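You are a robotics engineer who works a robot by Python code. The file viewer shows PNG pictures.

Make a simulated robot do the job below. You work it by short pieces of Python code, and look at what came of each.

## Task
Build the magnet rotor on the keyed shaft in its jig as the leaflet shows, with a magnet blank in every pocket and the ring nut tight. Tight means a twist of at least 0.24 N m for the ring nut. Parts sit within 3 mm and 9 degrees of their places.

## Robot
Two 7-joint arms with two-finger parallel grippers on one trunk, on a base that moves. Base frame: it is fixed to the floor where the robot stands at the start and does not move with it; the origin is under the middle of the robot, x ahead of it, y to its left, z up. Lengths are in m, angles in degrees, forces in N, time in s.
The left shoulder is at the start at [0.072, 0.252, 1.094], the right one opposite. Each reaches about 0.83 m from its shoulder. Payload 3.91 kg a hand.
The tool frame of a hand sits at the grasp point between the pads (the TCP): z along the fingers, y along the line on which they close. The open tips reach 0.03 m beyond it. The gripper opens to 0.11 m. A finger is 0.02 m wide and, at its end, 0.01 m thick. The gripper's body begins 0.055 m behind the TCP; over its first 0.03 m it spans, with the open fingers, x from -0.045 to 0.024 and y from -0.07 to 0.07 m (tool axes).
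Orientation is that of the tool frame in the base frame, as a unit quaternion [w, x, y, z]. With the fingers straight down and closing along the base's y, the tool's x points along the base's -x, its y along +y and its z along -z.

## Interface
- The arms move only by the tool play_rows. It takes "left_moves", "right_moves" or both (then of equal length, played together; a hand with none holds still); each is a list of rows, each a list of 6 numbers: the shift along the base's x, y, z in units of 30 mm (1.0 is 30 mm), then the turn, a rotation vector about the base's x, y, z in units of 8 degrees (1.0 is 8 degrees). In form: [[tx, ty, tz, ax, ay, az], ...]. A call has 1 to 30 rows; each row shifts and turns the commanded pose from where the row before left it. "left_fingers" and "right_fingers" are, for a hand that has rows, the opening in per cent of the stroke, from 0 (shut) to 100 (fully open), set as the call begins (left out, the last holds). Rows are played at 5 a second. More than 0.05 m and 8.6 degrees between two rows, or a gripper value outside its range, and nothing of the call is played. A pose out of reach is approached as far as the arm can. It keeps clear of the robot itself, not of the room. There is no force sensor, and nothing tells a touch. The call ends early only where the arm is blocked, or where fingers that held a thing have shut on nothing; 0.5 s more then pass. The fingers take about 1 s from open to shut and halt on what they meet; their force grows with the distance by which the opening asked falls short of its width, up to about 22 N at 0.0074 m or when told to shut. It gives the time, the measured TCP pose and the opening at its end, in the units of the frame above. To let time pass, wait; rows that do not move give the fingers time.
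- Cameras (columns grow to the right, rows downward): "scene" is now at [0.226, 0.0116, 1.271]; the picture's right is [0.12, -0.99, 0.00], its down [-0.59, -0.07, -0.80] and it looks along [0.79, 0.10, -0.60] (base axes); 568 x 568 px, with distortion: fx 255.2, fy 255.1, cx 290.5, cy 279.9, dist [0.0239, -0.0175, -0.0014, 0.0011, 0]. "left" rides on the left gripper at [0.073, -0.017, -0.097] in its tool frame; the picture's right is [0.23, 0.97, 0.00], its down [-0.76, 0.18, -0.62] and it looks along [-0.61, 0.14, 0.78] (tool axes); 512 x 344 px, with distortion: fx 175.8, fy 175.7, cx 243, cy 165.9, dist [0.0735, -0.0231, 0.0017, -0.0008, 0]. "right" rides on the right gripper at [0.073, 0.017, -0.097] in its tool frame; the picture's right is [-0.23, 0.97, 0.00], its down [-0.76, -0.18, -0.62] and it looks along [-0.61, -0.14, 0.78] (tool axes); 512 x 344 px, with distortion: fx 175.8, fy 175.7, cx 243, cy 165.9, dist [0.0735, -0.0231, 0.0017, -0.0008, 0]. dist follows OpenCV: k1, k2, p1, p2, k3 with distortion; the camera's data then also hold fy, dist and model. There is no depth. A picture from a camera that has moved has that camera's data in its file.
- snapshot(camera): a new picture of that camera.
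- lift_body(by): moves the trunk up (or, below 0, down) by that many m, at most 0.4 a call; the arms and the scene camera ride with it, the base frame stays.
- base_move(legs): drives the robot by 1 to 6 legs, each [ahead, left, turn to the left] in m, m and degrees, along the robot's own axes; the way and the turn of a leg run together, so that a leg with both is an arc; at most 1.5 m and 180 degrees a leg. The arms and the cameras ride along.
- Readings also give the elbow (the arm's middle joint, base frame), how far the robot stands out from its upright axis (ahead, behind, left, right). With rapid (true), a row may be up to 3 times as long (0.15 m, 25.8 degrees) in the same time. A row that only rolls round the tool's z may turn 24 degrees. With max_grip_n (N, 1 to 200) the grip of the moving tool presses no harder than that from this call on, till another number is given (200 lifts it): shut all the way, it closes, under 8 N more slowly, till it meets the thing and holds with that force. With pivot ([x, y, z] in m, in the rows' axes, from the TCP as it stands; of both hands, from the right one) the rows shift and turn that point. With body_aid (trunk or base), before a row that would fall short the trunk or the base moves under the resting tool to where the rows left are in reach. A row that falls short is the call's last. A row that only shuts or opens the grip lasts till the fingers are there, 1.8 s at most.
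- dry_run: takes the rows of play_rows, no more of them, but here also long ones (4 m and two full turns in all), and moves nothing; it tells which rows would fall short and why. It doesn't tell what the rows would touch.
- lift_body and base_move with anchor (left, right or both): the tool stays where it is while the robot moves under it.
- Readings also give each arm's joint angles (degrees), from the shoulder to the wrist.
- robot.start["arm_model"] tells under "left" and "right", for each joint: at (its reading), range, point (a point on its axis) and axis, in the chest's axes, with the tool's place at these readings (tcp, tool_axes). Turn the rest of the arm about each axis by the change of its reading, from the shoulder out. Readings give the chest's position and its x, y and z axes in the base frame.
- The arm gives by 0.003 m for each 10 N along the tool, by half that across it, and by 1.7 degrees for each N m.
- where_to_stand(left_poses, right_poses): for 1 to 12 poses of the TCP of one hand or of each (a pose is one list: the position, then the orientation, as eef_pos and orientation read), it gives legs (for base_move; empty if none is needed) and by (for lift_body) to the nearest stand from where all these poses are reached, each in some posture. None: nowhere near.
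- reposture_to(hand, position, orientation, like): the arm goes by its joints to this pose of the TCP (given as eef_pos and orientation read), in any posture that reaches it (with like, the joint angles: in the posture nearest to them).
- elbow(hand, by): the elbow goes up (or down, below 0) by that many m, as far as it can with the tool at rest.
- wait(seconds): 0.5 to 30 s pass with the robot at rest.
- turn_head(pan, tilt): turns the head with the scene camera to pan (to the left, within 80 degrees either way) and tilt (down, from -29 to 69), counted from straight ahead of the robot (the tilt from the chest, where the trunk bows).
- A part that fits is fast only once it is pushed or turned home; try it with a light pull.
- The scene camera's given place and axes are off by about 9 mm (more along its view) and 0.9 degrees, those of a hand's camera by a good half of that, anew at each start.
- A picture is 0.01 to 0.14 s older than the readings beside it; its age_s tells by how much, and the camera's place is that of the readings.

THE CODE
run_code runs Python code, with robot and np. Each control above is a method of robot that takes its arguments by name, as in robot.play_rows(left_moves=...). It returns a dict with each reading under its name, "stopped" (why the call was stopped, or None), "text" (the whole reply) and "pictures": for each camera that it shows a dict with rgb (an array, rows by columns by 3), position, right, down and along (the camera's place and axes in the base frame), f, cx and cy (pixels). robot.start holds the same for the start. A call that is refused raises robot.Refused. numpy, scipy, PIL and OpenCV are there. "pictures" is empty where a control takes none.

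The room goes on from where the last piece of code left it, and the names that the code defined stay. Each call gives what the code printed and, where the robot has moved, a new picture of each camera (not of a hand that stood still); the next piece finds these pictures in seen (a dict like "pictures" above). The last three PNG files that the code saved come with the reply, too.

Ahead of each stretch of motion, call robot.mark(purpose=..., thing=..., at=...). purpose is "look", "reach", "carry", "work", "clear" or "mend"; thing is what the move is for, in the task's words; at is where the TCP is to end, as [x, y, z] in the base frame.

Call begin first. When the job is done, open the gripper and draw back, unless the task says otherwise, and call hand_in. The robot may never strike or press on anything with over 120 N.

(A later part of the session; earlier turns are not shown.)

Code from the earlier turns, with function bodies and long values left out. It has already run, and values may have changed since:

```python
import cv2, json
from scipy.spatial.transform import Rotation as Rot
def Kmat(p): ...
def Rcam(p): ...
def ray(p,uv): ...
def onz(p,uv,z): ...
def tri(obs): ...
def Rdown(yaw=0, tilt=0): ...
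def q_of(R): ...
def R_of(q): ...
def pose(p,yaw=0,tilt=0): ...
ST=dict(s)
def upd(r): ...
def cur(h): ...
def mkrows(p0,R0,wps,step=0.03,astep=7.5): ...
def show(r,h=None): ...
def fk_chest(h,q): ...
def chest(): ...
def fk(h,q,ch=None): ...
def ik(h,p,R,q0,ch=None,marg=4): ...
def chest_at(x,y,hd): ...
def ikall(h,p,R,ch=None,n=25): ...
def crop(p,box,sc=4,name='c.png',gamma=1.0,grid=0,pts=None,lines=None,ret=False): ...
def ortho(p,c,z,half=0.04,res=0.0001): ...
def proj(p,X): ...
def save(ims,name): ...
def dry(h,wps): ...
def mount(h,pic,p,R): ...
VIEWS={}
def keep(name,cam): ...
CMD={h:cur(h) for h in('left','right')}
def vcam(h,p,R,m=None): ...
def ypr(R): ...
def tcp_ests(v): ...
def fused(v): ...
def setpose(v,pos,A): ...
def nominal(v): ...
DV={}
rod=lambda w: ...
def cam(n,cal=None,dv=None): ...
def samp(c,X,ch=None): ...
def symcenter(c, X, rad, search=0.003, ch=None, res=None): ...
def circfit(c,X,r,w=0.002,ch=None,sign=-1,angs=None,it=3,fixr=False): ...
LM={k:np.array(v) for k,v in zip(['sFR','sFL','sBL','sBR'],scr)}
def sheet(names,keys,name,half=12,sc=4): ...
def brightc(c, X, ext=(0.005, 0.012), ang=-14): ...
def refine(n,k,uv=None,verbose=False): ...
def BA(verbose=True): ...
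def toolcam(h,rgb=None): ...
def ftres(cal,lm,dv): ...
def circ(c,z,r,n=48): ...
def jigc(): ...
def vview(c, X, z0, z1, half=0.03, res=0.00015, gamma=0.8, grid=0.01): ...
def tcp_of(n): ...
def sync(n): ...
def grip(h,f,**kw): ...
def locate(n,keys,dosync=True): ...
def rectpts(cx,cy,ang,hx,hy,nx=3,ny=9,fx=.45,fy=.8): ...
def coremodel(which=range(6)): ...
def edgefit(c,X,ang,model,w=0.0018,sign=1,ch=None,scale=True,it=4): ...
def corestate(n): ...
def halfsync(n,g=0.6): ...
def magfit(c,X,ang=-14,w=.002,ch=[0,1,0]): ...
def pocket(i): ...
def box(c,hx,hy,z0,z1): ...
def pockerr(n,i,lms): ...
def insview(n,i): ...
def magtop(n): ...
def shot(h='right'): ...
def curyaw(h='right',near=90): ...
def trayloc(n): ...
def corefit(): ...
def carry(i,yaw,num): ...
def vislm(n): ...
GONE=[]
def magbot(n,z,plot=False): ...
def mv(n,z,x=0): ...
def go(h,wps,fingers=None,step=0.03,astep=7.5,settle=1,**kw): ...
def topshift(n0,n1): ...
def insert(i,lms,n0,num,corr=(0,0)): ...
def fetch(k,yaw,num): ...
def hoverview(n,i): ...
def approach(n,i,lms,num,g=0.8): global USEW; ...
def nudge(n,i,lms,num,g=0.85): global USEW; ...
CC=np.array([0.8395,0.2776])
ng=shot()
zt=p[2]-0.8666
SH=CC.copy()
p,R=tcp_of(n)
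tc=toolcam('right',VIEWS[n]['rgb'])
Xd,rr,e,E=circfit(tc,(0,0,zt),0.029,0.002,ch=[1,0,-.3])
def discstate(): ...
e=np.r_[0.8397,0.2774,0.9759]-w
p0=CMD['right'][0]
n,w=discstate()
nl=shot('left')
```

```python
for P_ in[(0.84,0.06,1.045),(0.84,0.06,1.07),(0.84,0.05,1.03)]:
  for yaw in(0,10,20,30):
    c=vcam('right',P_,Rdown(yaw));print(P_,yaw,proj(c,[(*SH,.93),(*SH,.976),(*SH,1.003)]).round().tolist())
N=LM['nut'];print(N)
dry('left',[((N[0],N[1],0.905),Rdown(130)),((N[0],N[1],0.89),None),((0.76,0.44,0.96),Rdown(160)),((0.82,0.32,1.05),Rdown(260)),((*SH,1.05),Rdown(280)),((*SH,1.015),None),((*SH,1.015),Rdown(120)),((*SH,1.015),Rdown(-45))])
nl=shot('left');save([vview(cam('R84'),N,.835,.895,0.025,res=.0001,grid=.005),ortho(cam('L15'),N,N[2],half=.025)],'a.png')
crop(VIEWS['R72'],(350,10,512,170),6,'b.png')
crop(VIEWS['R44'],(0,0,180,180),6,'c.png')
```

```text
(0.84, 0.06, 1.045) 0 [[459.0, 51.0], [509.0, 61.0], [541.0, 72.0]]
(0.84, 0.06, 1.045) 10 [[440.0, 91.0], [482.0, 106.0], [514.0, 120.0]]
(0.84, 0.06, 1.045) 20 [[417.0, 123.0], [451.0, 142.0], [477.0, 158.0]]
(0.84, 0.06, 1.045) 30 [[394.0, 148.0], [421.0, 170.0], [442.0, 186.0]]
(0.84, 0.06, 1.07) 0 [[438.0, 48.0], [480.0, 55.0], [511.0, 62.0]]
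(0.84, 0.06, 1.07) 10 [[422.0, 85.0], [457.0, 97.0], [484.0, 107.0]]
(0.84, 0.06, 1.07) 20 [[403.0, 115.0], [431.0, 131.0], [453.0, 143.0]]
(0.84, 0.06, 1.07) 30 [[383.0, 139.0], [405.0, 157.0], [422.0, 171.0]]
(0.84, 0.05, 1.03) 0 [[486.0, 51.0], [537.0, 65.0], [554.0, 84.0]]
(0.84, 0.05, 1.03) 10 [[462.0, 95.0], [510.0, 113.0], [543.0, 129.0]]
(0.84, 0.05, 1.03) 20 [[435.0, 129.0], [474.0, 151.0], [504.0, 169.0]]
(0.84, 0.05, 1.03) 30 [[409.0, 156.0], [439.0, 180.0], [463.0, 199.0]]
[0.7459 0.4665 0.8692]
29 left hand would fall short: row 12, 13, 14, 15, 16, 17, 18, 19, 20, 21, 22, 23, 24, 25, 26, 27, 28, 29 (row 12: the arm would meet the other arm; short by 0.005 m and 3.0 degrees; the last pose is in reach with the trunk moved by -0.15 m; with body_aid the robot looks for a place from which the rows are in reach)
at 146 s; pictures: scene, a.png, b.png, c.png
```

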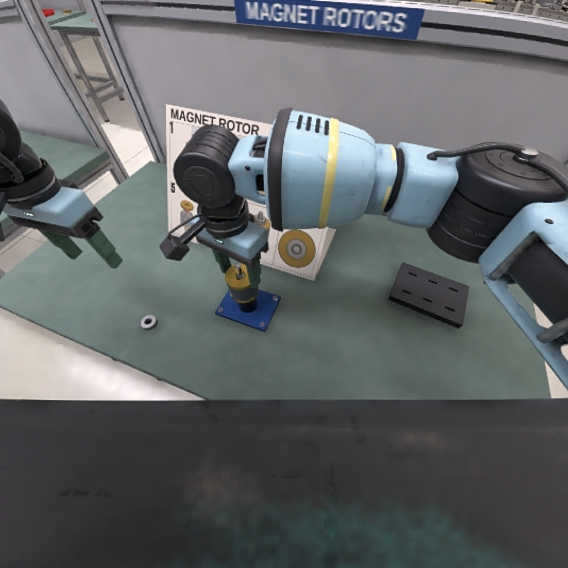

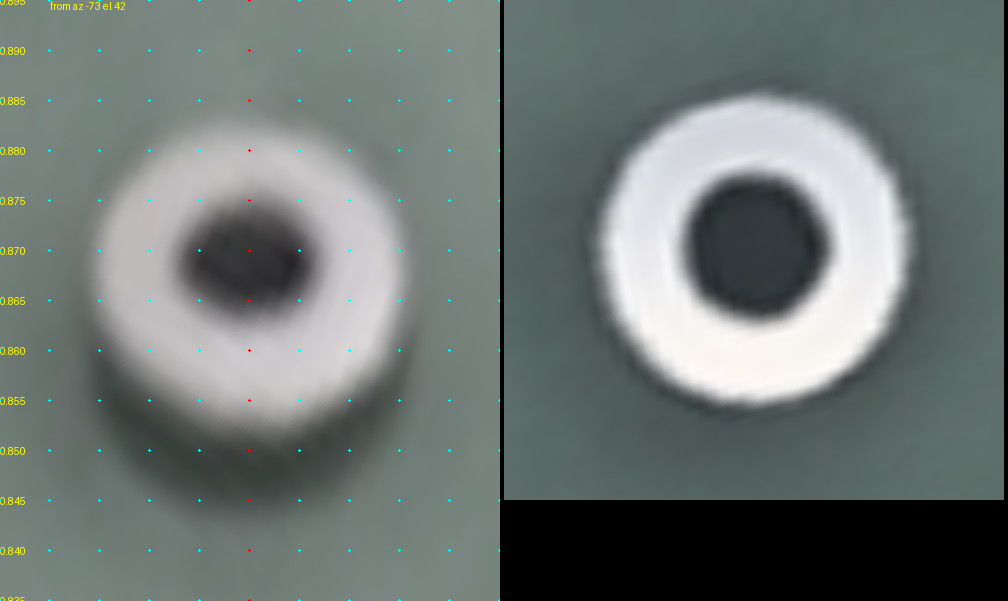

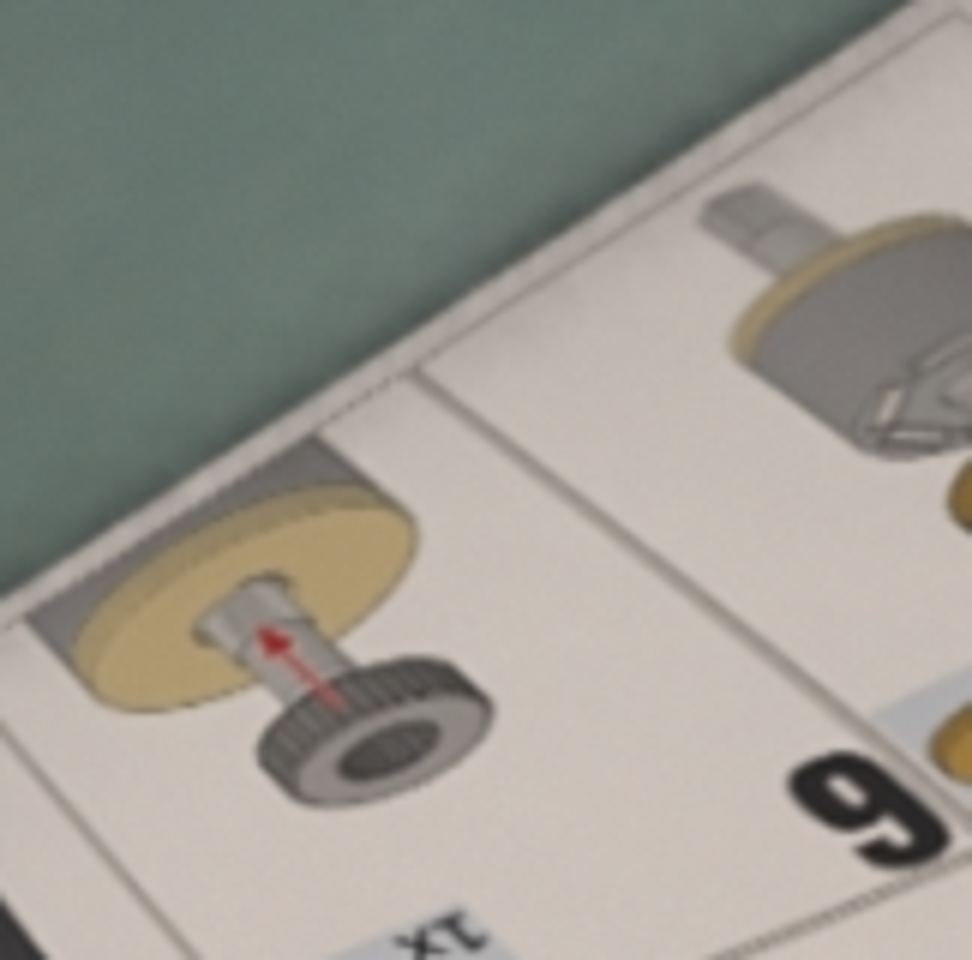

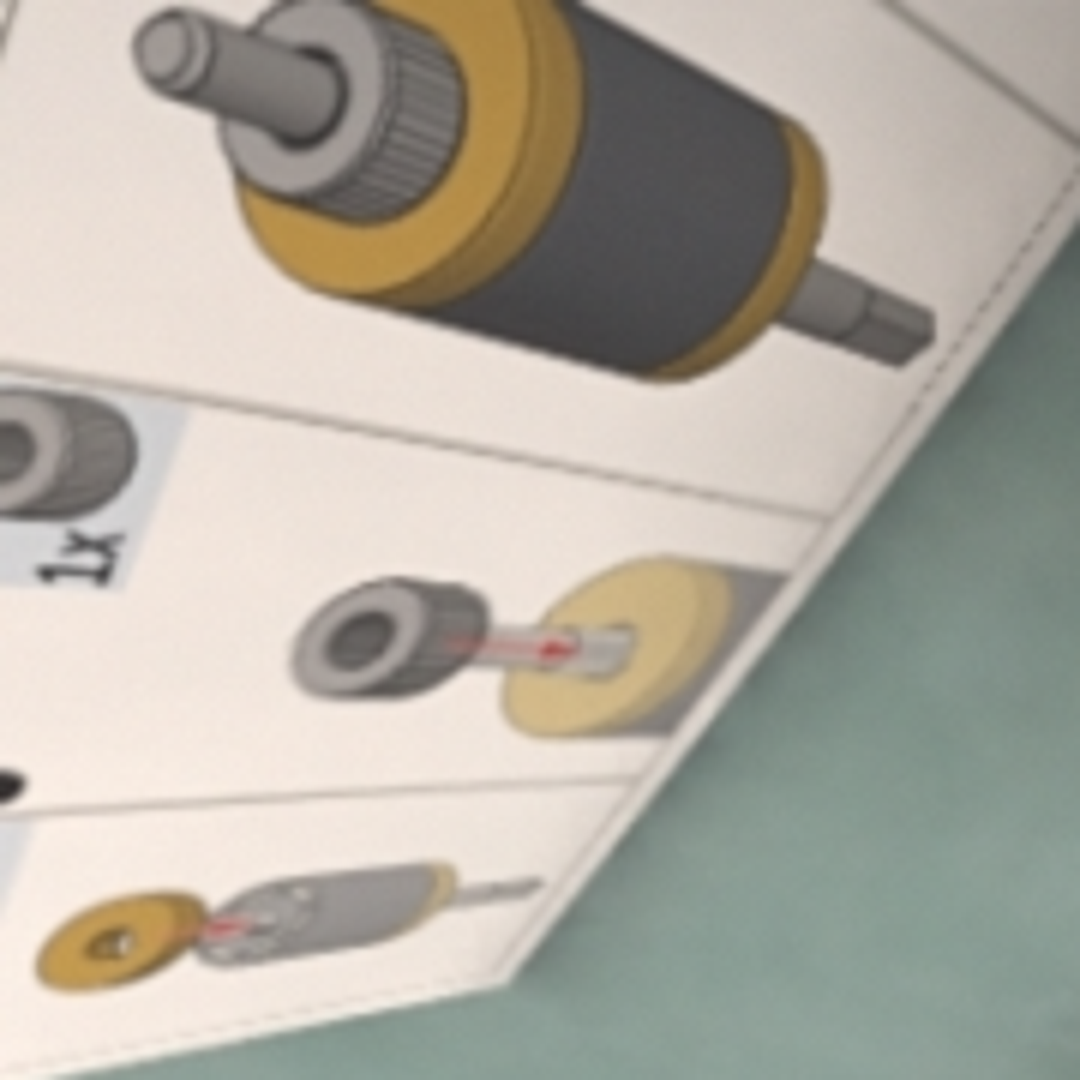

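```python
robot.mark(purpose='clear',thing='second end disc',at=[0.84,0.055,1.045])
grip('right',63);p0=CMD['right'][0]
r=go('right',[((p0[0],p0[1],1.045),None,0.024),((p0[0],p0[1]-0.03,1.052),Rdown(-11),0.035),((0.84,0.055,1.045),Rdown(22),0.036)])
keep('RO','right');locate('RO',['sFR','sBR','sFL'],False)
robot.mark(purpose='reach',thing='ring nut',at=[N[0],N[1],0.891])
r=go('left',[((N[0]+.002,N[1]+.003,0.93),Rdown(130),0.03),((N[0],N[1],0.905),None,0.013)],fingers=42,astep=8.3,settle=2)
n=shot('left');halfsync(n,0.8)
X,rr,e,E=circfit(cam(n),N,0.015,0.003,ch=[1,0,0]);print(X,rr,e,N)
save([ortho(cam(n),N,N[2],half=.03),vview(cam('RO'),SH.tolist()+[0],.88,1.02,0.045)],'a.png')
dry('left',[((N[0],N[1],0.89),None),((0.76,0.44,0.96),Rdown(160)),((0.82,0.32,1.05),Rdown(260)),((*SH,1.05),Rdown(280)),((*SH,1.015),None),((*SH,1.015),Rdown(120)),((*SH,1.015),Rdown(-45))])
```

```text
t 146.2 stopped None
  right [0.8368 0.2777 1.0005] ypr [-15.98   0.11  -0.02] gap 0.0692 q [107.4, -1.8, -89.9, 81.5, 88.3, -89.9, 114.1]
t 148.6 stopped None
  right [0.8414 0.0545 1.047 ] ypr [21.68  0.    0.  ] gap 0.0692 q [110.0, 36.9, -84.2, 121.2, 93.7, -95.0, 77.6]
locate RO [-0.45  0.32 -0.09] [ 0.03  0.05 -0.02] res [0.08 0.2  0.2 ]
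t 152.6 stopped None
  left [0.7439 0.4671 0.9032] ypr [130.1   -0.01   0.26] gap 0.0465 q [98.1, 63.2, -96.5, 119.7, -102.6, 78.3, -6.8]
err [-2.22  0.18 -0.81] ypr [130.02  -0.03   0.27] cmd [130.   0.   0.]
[0.7443 0.4671 0.8692] 0.015528694025932228 0.20142811227333648 [0.7459 0.4665 0.8692]
23 every row is in reach
at 153 s; pictures: scene, right, left, a.png
```

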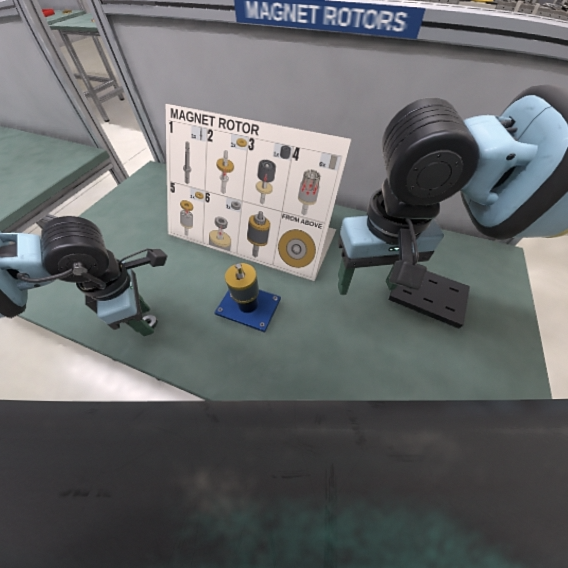

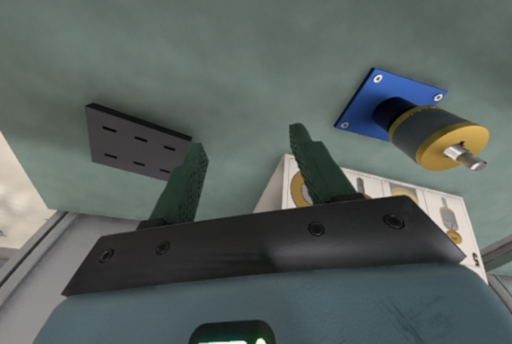

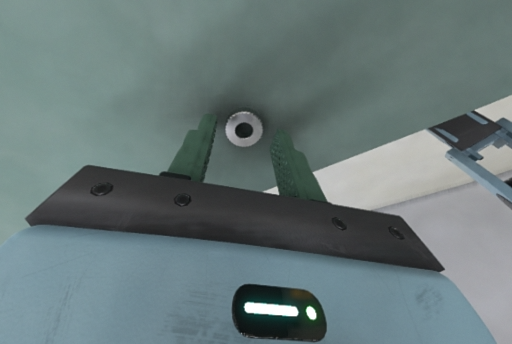

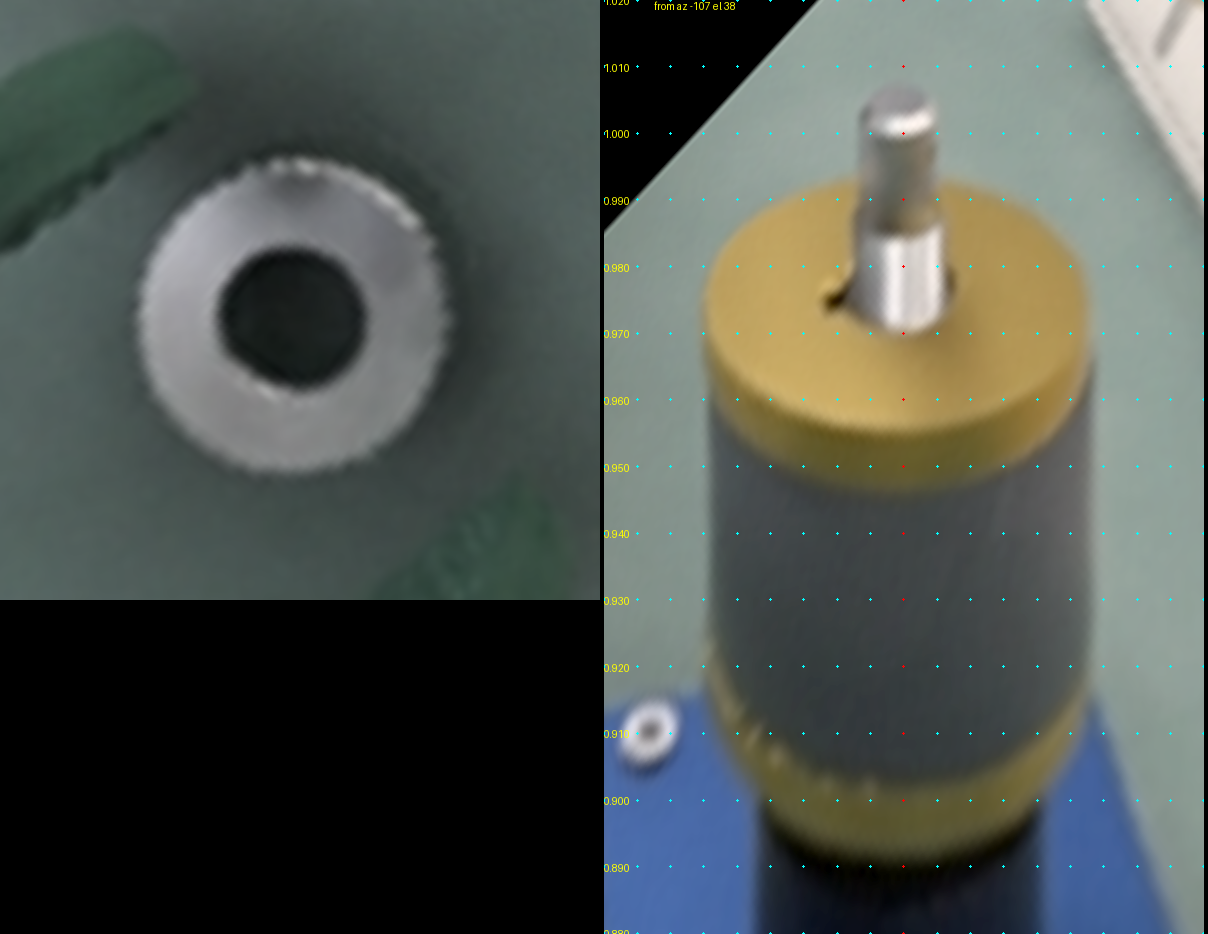

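```python
r=go('left',[((0.7448,0.4669,0.8907),None,0.007)],settle=2)
n=shot('left');p,R=tcp_of(n);zn=p[2]-0.8692
def nutfit(n,z):
    tc=toolcam('left',VIEWS[n]['rgb']);a=circfit(tc,(0,0,z),0.0152,0.0025,ch=[1,0,1]);b=circfit(tc,a[0],0.0075,0.002,ch=[1,0,1],sign=1);print('nut',a[0],round(a[1]*1000,2),'bore',b[0],round(b[1]*1000,2));return (a[0]+b[0])/2
X=nutfit(n,zn);print(p)
if abs(X[0])<0.0009 and abs(X[1])<0.002:
    grip('left',0);ng=shot('left');p,R=tcp_of(ng);zn=p[2]-0.8692;Xn=nutfit(ng,zn);print(p,ypr(R));n=ng
save([ortho(toolcam('left',VIEWS[n]['rgb']),(0,0),zn,half=.03)],'a.png')
```

```text
t 153.5 stopped None
  left [0.7456 0.4662 0.8905] ypr [129.95  -0.01   0.26] gap 0.0462 q [96.6, 62.5, -97.0, 118.5, -104.0, 76.9, -6.9]
nut [-0.0012 -0.0001  0.0218] 15.56 bore [-0.0015 -0.0002  0.0218] 7.26
[0.7457 0.4666 0.891 ]
at 154 s; pictures: scene, left, a.png
```

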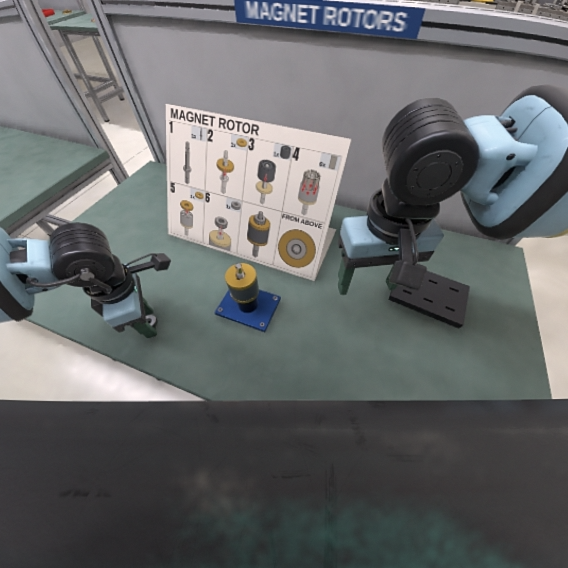

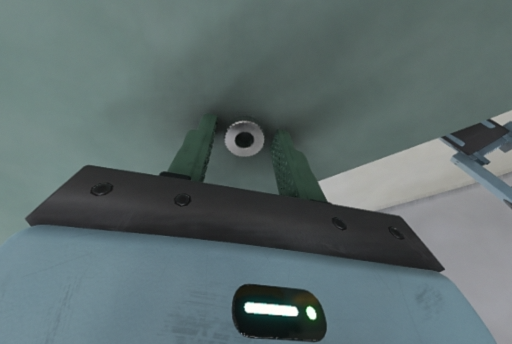

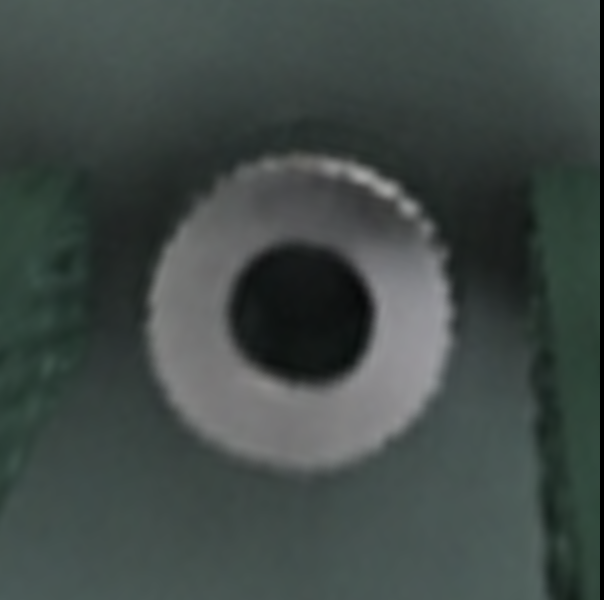

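```python
r=go('left',[(CMD['left'][0]+[-0.00064,0.00077,0],None)],fingers=0,settle=3)
ng=shot('left');p,R=tcp_of(ng);zn=p[2]-0.8696;Xn=nutfit(ng,zn);print(p,ypr(R))
assert 0.028<ST['left_finger_gap']<0.033
GONE.append('nut')
keep('Sx','scene');DV.pop('Sx',None);locate('Sx',['sFR','sFL','sBR'],False)
Xt,rr,e,E=circfit(cam('RO'),(*SH,0.976),0.029,0.002,ch=[1,0,-.3]);print('disc',Xt,rr)
SH=np.array([0.8391,0.2777])
robot.mark(purpose='carry',thing='ring nut',at=[*SH,1.02])
p0=CMD['left'][0]
r=go('left',[(p0+[0.001,-0.003,0.03],Rdown(136),0.018),((0.815,0.325,1.048),Rdown(258),0.035),((*SH,1.048),Rdown(280),0.02)],astep=8.3,settle=2)
n=shot('left');locate(n,['sFL','sBL','sFR','sBR'],False);p,R=tcp_of(n);Xn=nutfit(n,zn);print(p-CMD['left'][0],ypr(R),p+R.apply(Xn))
def nutview(n):
    keep('Rx','right');c=dict(cam('RO'));c['rgb']=VIEWS['Rx']['rgb']
    save([crop(cam(n),(190,70,300,170),8,ret=True,gamma=.7,pts=proj(cam(n),[(*SH,1.0035)])),vview(c,SH.tolist()+[0],.93,1.03,0.04,res=.000125)],'a.png')
nutview(n)
```

```text
t 155.1 stopped None
  left [0.7457 0.4673 0.8903] ypr [129.95  -0.01   0.26] gap 0.031 q [96.6, 62.7, -97.0, 118.5, -104.0, 76.9, -7.1]
nut [0.0004 0.0001 0.0216] 15.55 bore [0.0001 0.0002 0.0216] 7.26
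[0.7456 0.4678 0.8912] [129.8892  -0.008    0.253 ]
locate Sx [-0.01 -0.06  0.02] [-0. -0. -0.] res [0.11 0.06 0.05]
disc [0.8389 0.2793 0.976 ] 0.02887942408377797
t 159.7 stopped None
  left [0.8406 0.2796 1.0479] ypr [-79.86  -0.22   0.63] gap 0.031 q [110.2, 28.5, -85.3, 106.6, -88.2, 94.4, 163.4]
locate L97 [-0.27  0.19  0.18] [ 0.    0.01 -0.02] res [0.12 0.09 0.25 1.36]
nut [-0.0002  0.0003  0.0216] 15.13 bore [-0.      0.0001  0.0216] 7.72
[ 0.0013  0.0015 -0.0004] [-79.9848  -0.211    0.6337] [0.8409 0.279  1.026 ]
at 160 s; pictures: scene, left, a.png
```

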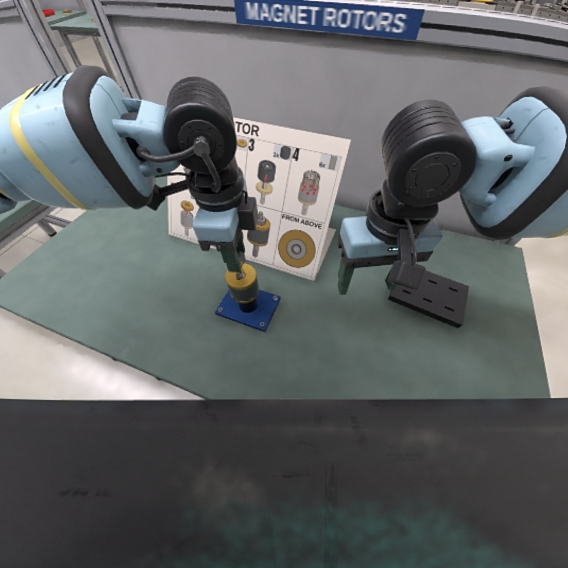

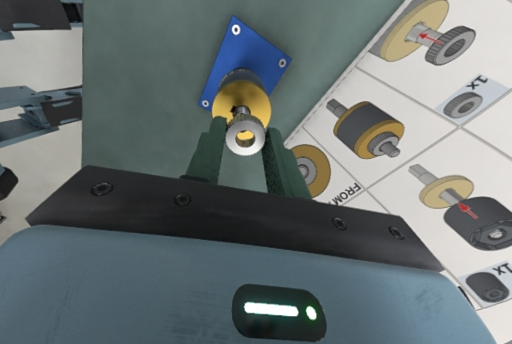

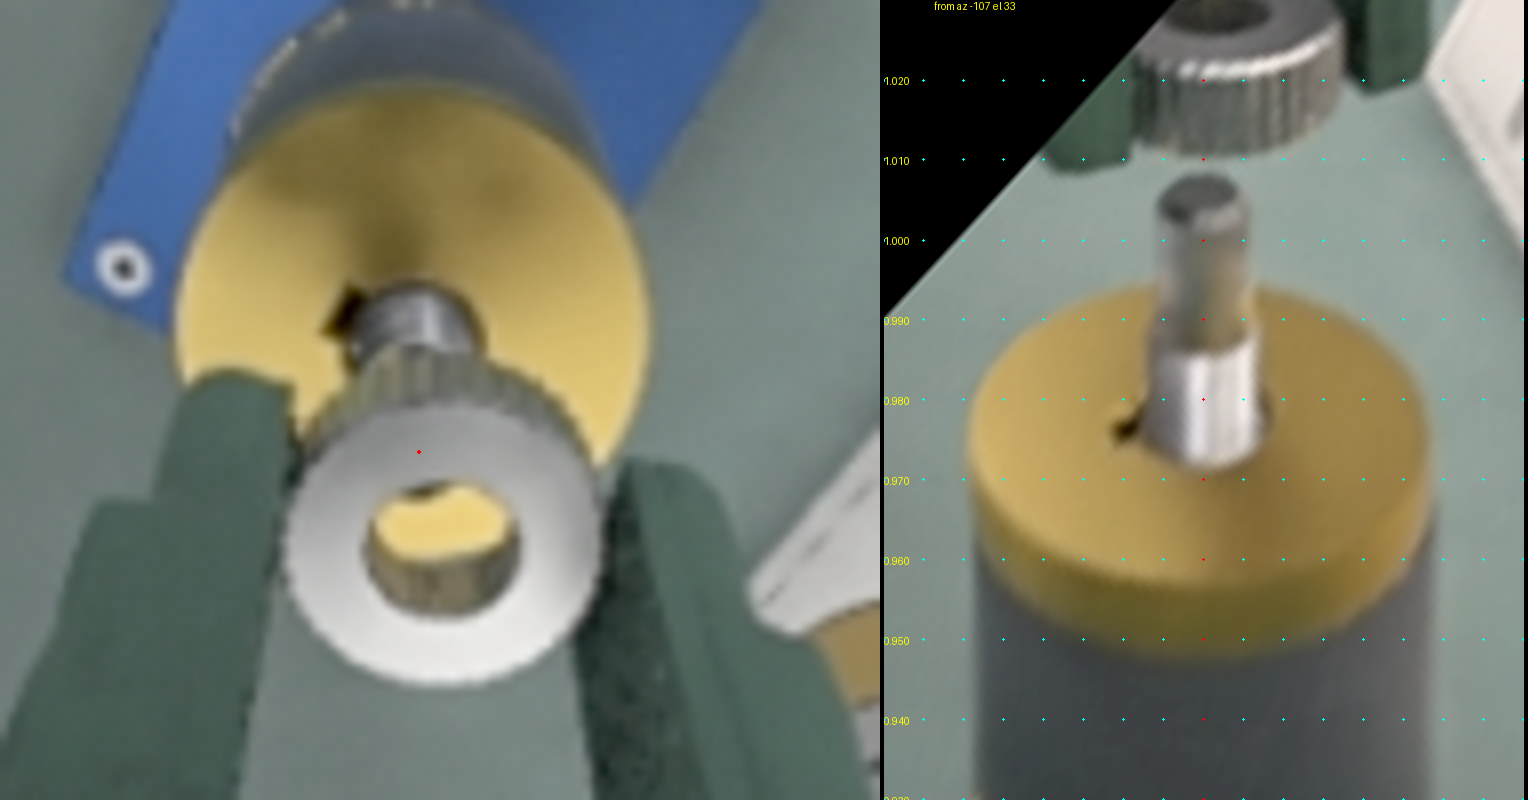

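```python
keep('RO','right');DV.pop('RO');locate('RO',['sFR','sBR','sFL'],False)
locate(n,['sFL','sBL','sFR'],False);p,R=tcp_of(n)
Xa=circfit(cam('RO'),(*SH,0.976),0.029,0.002,ch=[1,0,-.3])[0];Xb=circfit(cam(n),(*SH,0.976),0.029,0.002,ch=[1,0,-.3],angs=np.r_[np.arange(10,85,2),np.arange(140,215,2)])[0];print(Xa,Xb)
Xn[:2]=0
CMD['left']=(p,Rot.from_rotvec((R*Rdown(280).inv()).as_rotvec()*0.8)*Rdown(280))
r=go('left',[((*SH,1.038),Rdown(281),0.006)],settle=2)
def nutstate(lms=None):
    n=shot('left');c=cam(n)
    if lms is None:
        lms=[];poly=np.array([(195,200),(205,125),(210,95),(220,62),(262,62),(275,100),(290,128),(310,200)],np.float32)
        for k in['sFR','sFL','sBL','sBR']:
            u,v=proj(c,LM[k])[0]
            if cv2.pointPolygonTest(poly,(float(u),float(v)),True)<-3:lms.append(k)
    locate(n,lms,False);p,R=tcp_of(n);X=nutfit(n,zn);print(n,'tcp',p,'tcp-cmd',((p-CMD['left'][0])*1000).round(2),ypr(R).round(2),'nut',p+R.apply([0,0,zn]));nutview(n);return n,p,R
n,p,R=nutstate()
```

```text
locate RO [-0.66  0.16 -0.28] [-0.01  0.06  0.04] res [0.06 0.13 0.06]
locate L97 [-0.19  0.17 -0.14] [0.02 0.02 0.01] res [0.08 0.09 0.13]
[0.8398 0.279  0.976 ] [0.8387 0.2775 0.976 ]
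t 160.6 stopped None
  left [0.8394 0.2759 1.0394] ypr [-79.13   0.4    0.12] gap 0.031 q [109.5, 27.9, -85.9, 106.3, -88.5, 94.3, 164.5]
locate L98 [-0.35  0.06 -0.06] [ 0.01  0.03 -0.01] res [0.05 0.07]
nut [-0.0002  0.0003  0.0216] 15.13 bore [-0.0002  0.0002  0.0216] 7.57
L98 tcp [0.8397 0.2761 1.0392] tcp-cmd [ 0.62 -1.59  1.24] [-79.18   0.33  -0.03] nut [0.8397 0.2762 1.0177]
at 161 s; pictures: scene, left, a.png
```

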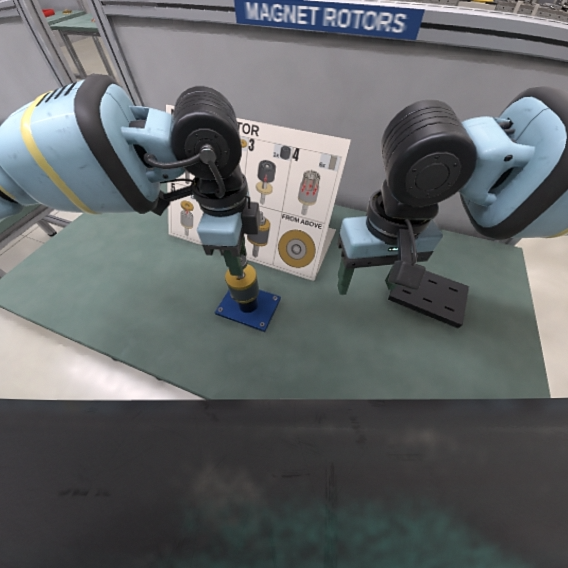

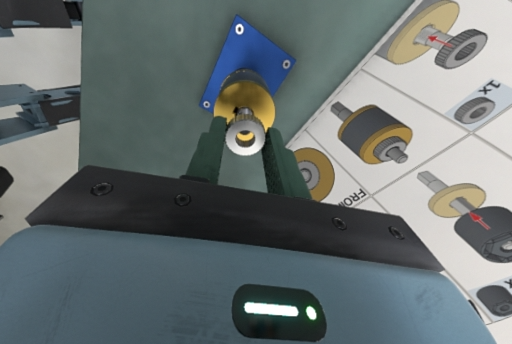

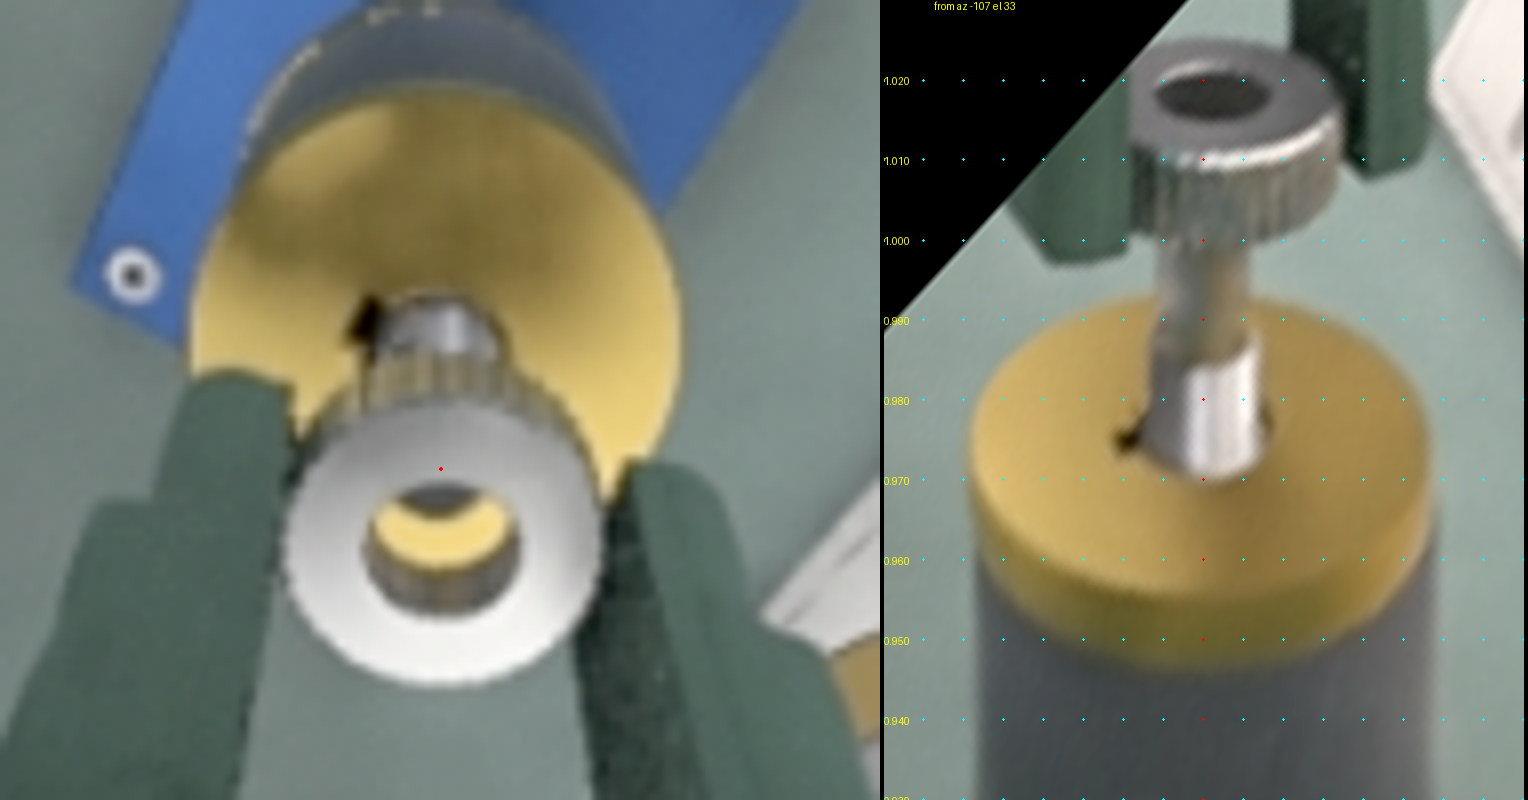

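```python
SH=np.array([0.8392,0.2777]);p0=CMD['left'][0];e=np.r_[SH,1.0235]-p
r=go('left',[(p0+e*[.8,.8,0]+[0,0,-0.002],None,0.004),(p0+e*[.8,.8,1],None,0.0045)],settle=2)
n,p,R=nutstate()
```

```text
t 162.1 stopped None
  left [0.8383 0.2776 1.0236] ypr [-79.13   0.41  -0.04] gap 0.031 q [109.3, 28.3, -87.9, 106.8, -89.5, 92.2, 164.5]
locate L99 [-0.16  0.73 -0.09] [ 0.06  0.01 -0.02] res [0.12 0.08]
nut [-0.0003  0.0003  0.0216] 15.11 bore [-0.0003  0.0003  0.0216] 7.43
L99 tcp [0.839  0.2773 1.0239] tcp-cmd [ 0.29 -1.67  1.6 ] [-79.21   0.37   0.  ] nut [0.839  0.2774 1.0023]
at 162 s; pictures: scene, left, a.png
```

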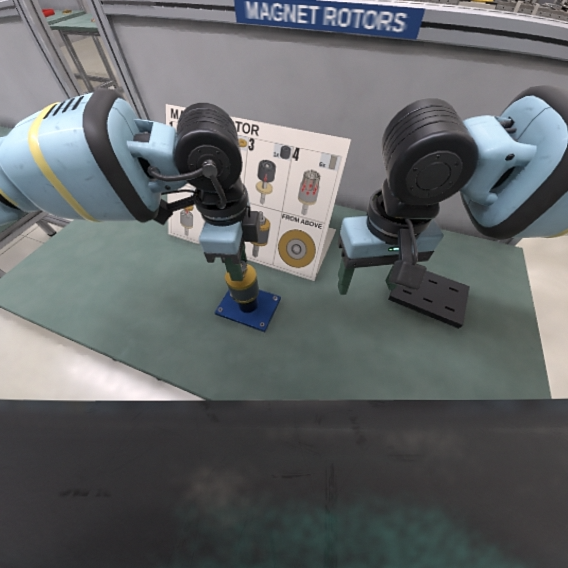

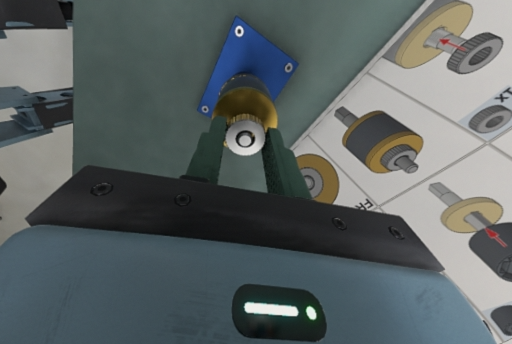

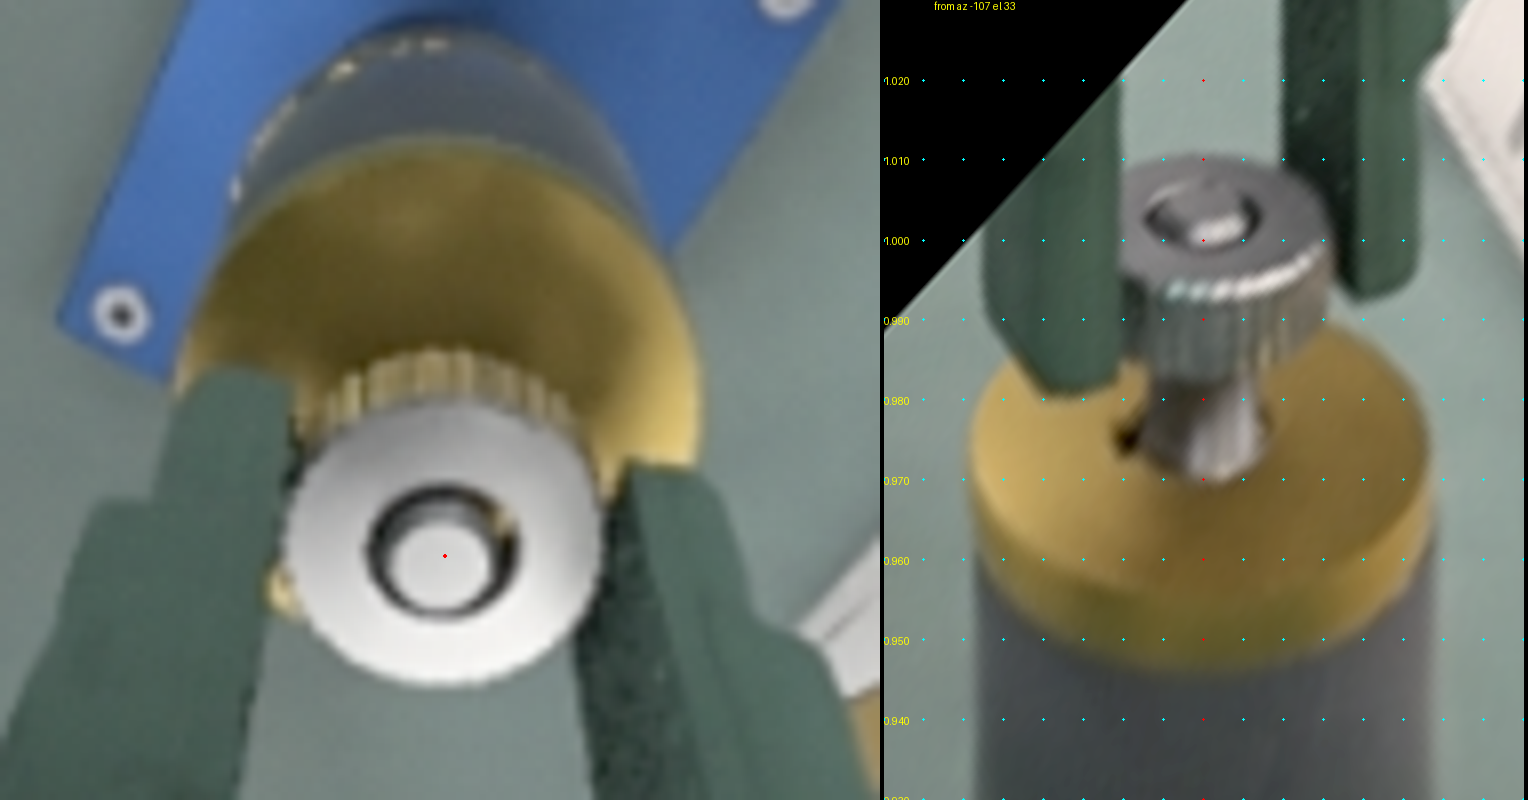

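```python
zoff=0.0015
for j in range(4):
    r=go('left',[(CMD['left'][0]+[0,0,-0.005 if j==0 else -0.003],None,0.002)],settle=2)
    n,p,R=nutstate()
    if p[2]-CMD['left'][0][2]-zoff>0.0012: break
print(r['text'])
```

```text
t 163.2 stopped None
  left [0.8378 0.277  1.019 ] ypr [-79.13   0.41  -0.04] gap 0.031 q [108.9, 28.4, -88.2, 107.0, -90.0, 91.9, 164.7]
locate L100 [-0.3   0.27 -0.12] [ 0.02  0.03 -0.01] res [0.07 0.07]
nut [-0.0003  0.0003  0.0216] 15.13 bore [-0.0004  0.0003  0.0216] 7.48
L100 tcp [0.838  0.2775 1.0192] tcp-cmd [-0.65 -1.43  1.98] [-79.17   0.34  -0.  ] nut [0.838  0.2777 0.9977]
t 164.1 stopped None
  left [0.8395 0.2793 1.0161] ypr [-79.13   0.25  -0.06] gap 0.031 q [108.6, 28.5, -88.3, 107.0, -90.3, 91.6, 164.5]
locate L101 [-0.17  0.2  -0.09] [ 0.02  0.01 -0.01] res [0.07 0.11 0.11]
nut [-0.0005  0.0004  0.0216] 15.24 bore [-0.0003  0.0003  0.0216] 7.45
L101 tcp [0.8386 0.2783 1.0167] tcp-cmd [-0.05 -0.72  2.49] [-79.17   0.26  -0.01] nut [0.8386 0.2784 0.9952]
t 165.0 stopped None
  left [0.8397 0.2778 1.0132] ypr [-79.04   0.23   0.1 ] gap 0.031 q [108.3, 28.3, -88.5, 106.8, -90.6, 91.5, 164.6]
locate L102 [-0.51  0.37 -0.13] [0.03 0.04 0.01] res [0.06 0.07 0.06]
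nut [0.     0.0003 0.0216] 15.09 bore [-0.0003  0.0003  0.0216] 7.54
L102 tcp [0.8388 0.2775 1.0136] tcp-cmd [ 0.07 -1.49  2.29] [-79.14   0.26  -0.01] nut [0.8387 0.2776 0.992 ]
t 165.9 stopped None
  left [0.8393 0.2779 1.0124] ypr [-79.13   0.32   0.03] gap 0.031 q [108.2, 28.3, -88.6, 106.8, -90.8, 91.4, 164.5]
locate L103 [ 0.11  0.27 -0.21] [ 0.03 -0.01  0.01] res [0.12 0.1  0.11]
nut [0.0001 0.0003 0.0216] 15.15 bore [0.     0.0002 0.0216] 7.52
L103 tcp [0.8388 0.2776 1.0126] tcp-cmd [ 0.15 -1.42  4.38] [-79.15   0.33   0.05] nut [0.8388 0.2777 0.9911]
t: 165.9
left_eef_pos: [0.8393, 0.2779, 1.0124]
left_orientation: [-0.002, 0.637, 0.771, 0.002]
left_finger_gap: 0.031
left_joint angles: [108.2, 28.3, -88.6, 106.8, -90.8, 91.4, 164.5]
left_elbow: [0.6746, 0.5377, 1.1953]
right_eef_pos: [0.8413, 0.0541, 1.0468]
right_orientation: [0.0, -0.187, 0.982, 0.0]
right_finger_gap: 0.0692
right_joint angles: [109.9, 36.8, -84.3, 121.1, 93.6, -95.0, 77.7]
right_elbow: [0.8594, -0.2532, 1.2083]
left joints allow a turn about the tool's z of: [330.0, 0.0]
trunk travel left (down, up): [-0.458, 0.056]
robot x, y, heading: [0.4346, 0.0775, 14.9]
stands out: [0.499, 0.28, 0.442, 0.493]
chest position: [0.4591, 0.0838, 1.2084]
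chest axes: [[0.9125, 0.2412, -0.3305], [-0.2555, 0.9668, 0.0001], [0.3196, 0.0844, 0.9438]]
head pan, tilt: [-0.1, 54.9]
at 166 s; pictures: scene, left, a.png
```

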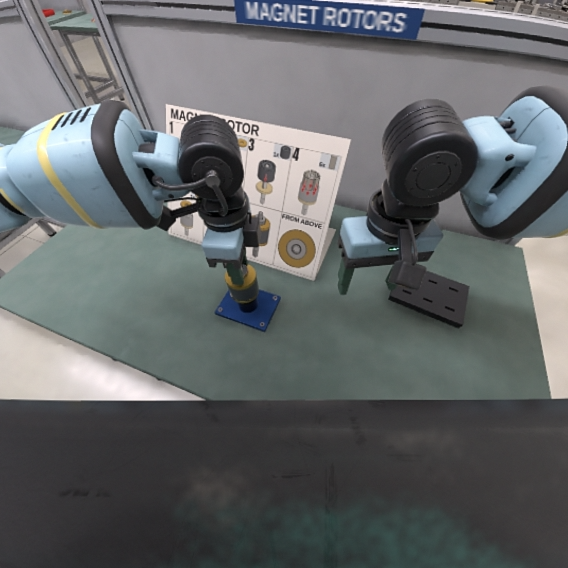

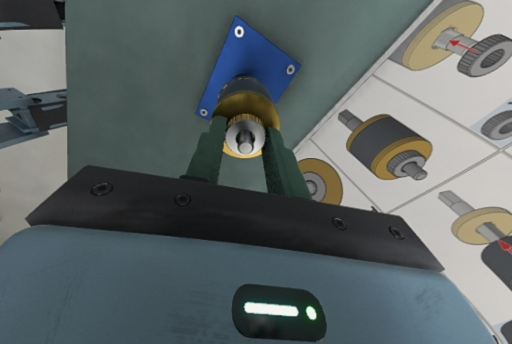

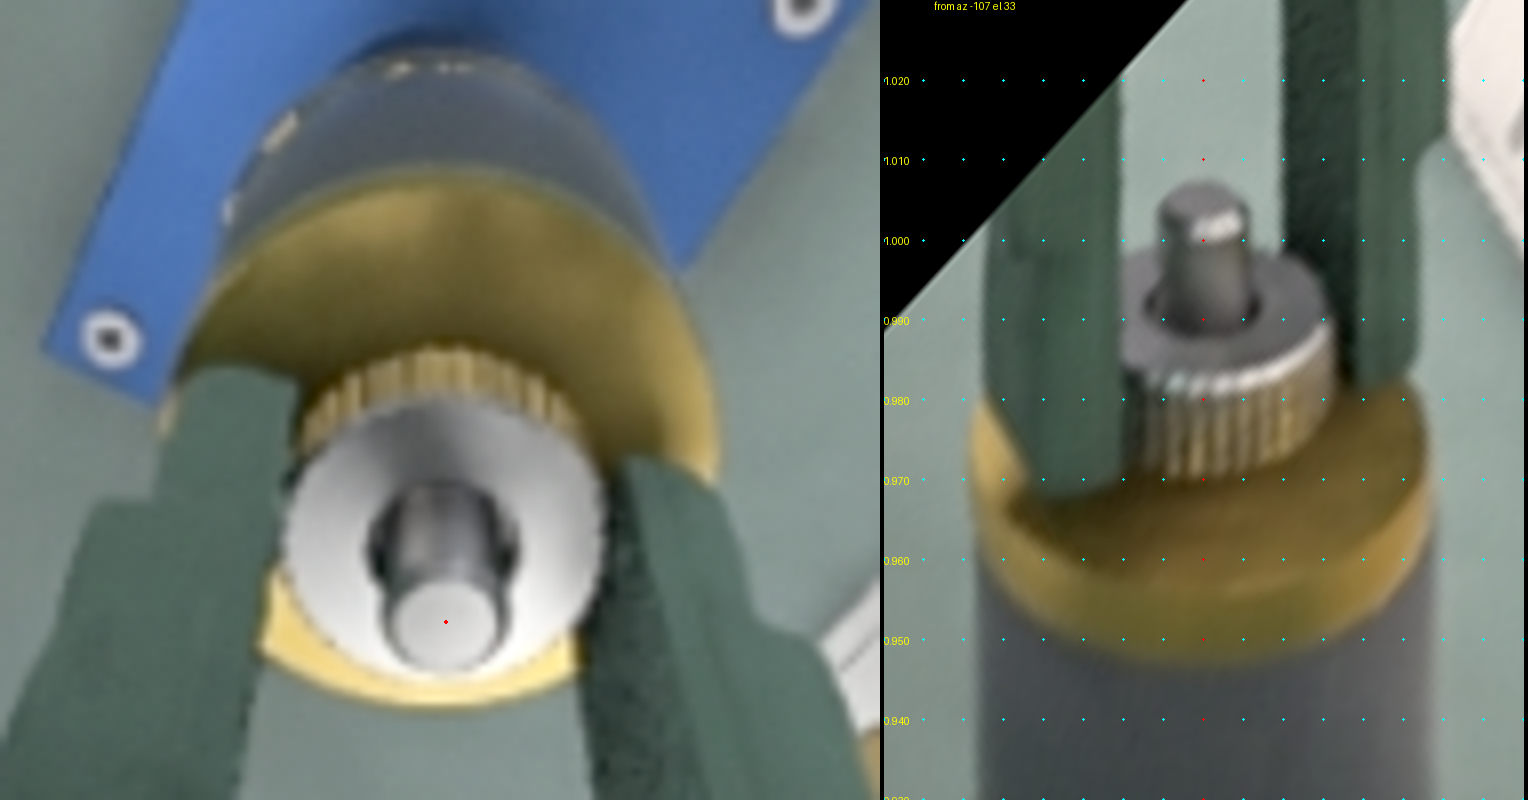

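```python
def spin(deg,per=20,fingers=None,settle=1,**kw):
    k=int(np.ceil(abs(deg)/per));rows=[[0,0,0,0,0,deg/k/8]]*k+[[0]*6]*settle;a=dict(left_moves=rows)
    if fingers is not None:a['left_fingers']=fingers
    r=upd(robot.play_rows(**a,**kw));CMD['left']=(CMD['left'][0],Rot.from_euler('z',deg,degrees=True)*CMD['left'][1]);show(r,'left');print('  cmd yaw',ypr(CMD['left'][1])[0].round(2))
    if r['stopped']:print(r['text'])
    return r
robot.mark(purpose='work',thing='ring nut',at=[*SH,1.009])
r=spin(-325,per=18)
n,p,R=nutstate()
```

```text
t 170.1 stopped None
  left [0.8399 0.2776 1.0108] ypr [-43.9   -0.09  -0.21] gap 0.031 q [108.2, 28.6, -88.8, 106.7, -90.4, 90.7, -160.5]
  cmd yaw -44.0
locate L104 [-1.03  0.48 -0.26] [0.02 0.09 0.15] res [1.15 0.55 0.36]
nut [0.     0.0003 0.0216] 15.13 bore [-0.0002  0.0002  0.0216] 7.57
L104 tcp [0.8385 0.278  1.011 ] tcp-cmd [-0.21 -0.96  2.74] [-43.74  -0.    -0.37] nut [0.8384 0.2779 0.9894]
at 170 s; pictures: scene, left, a.png
```

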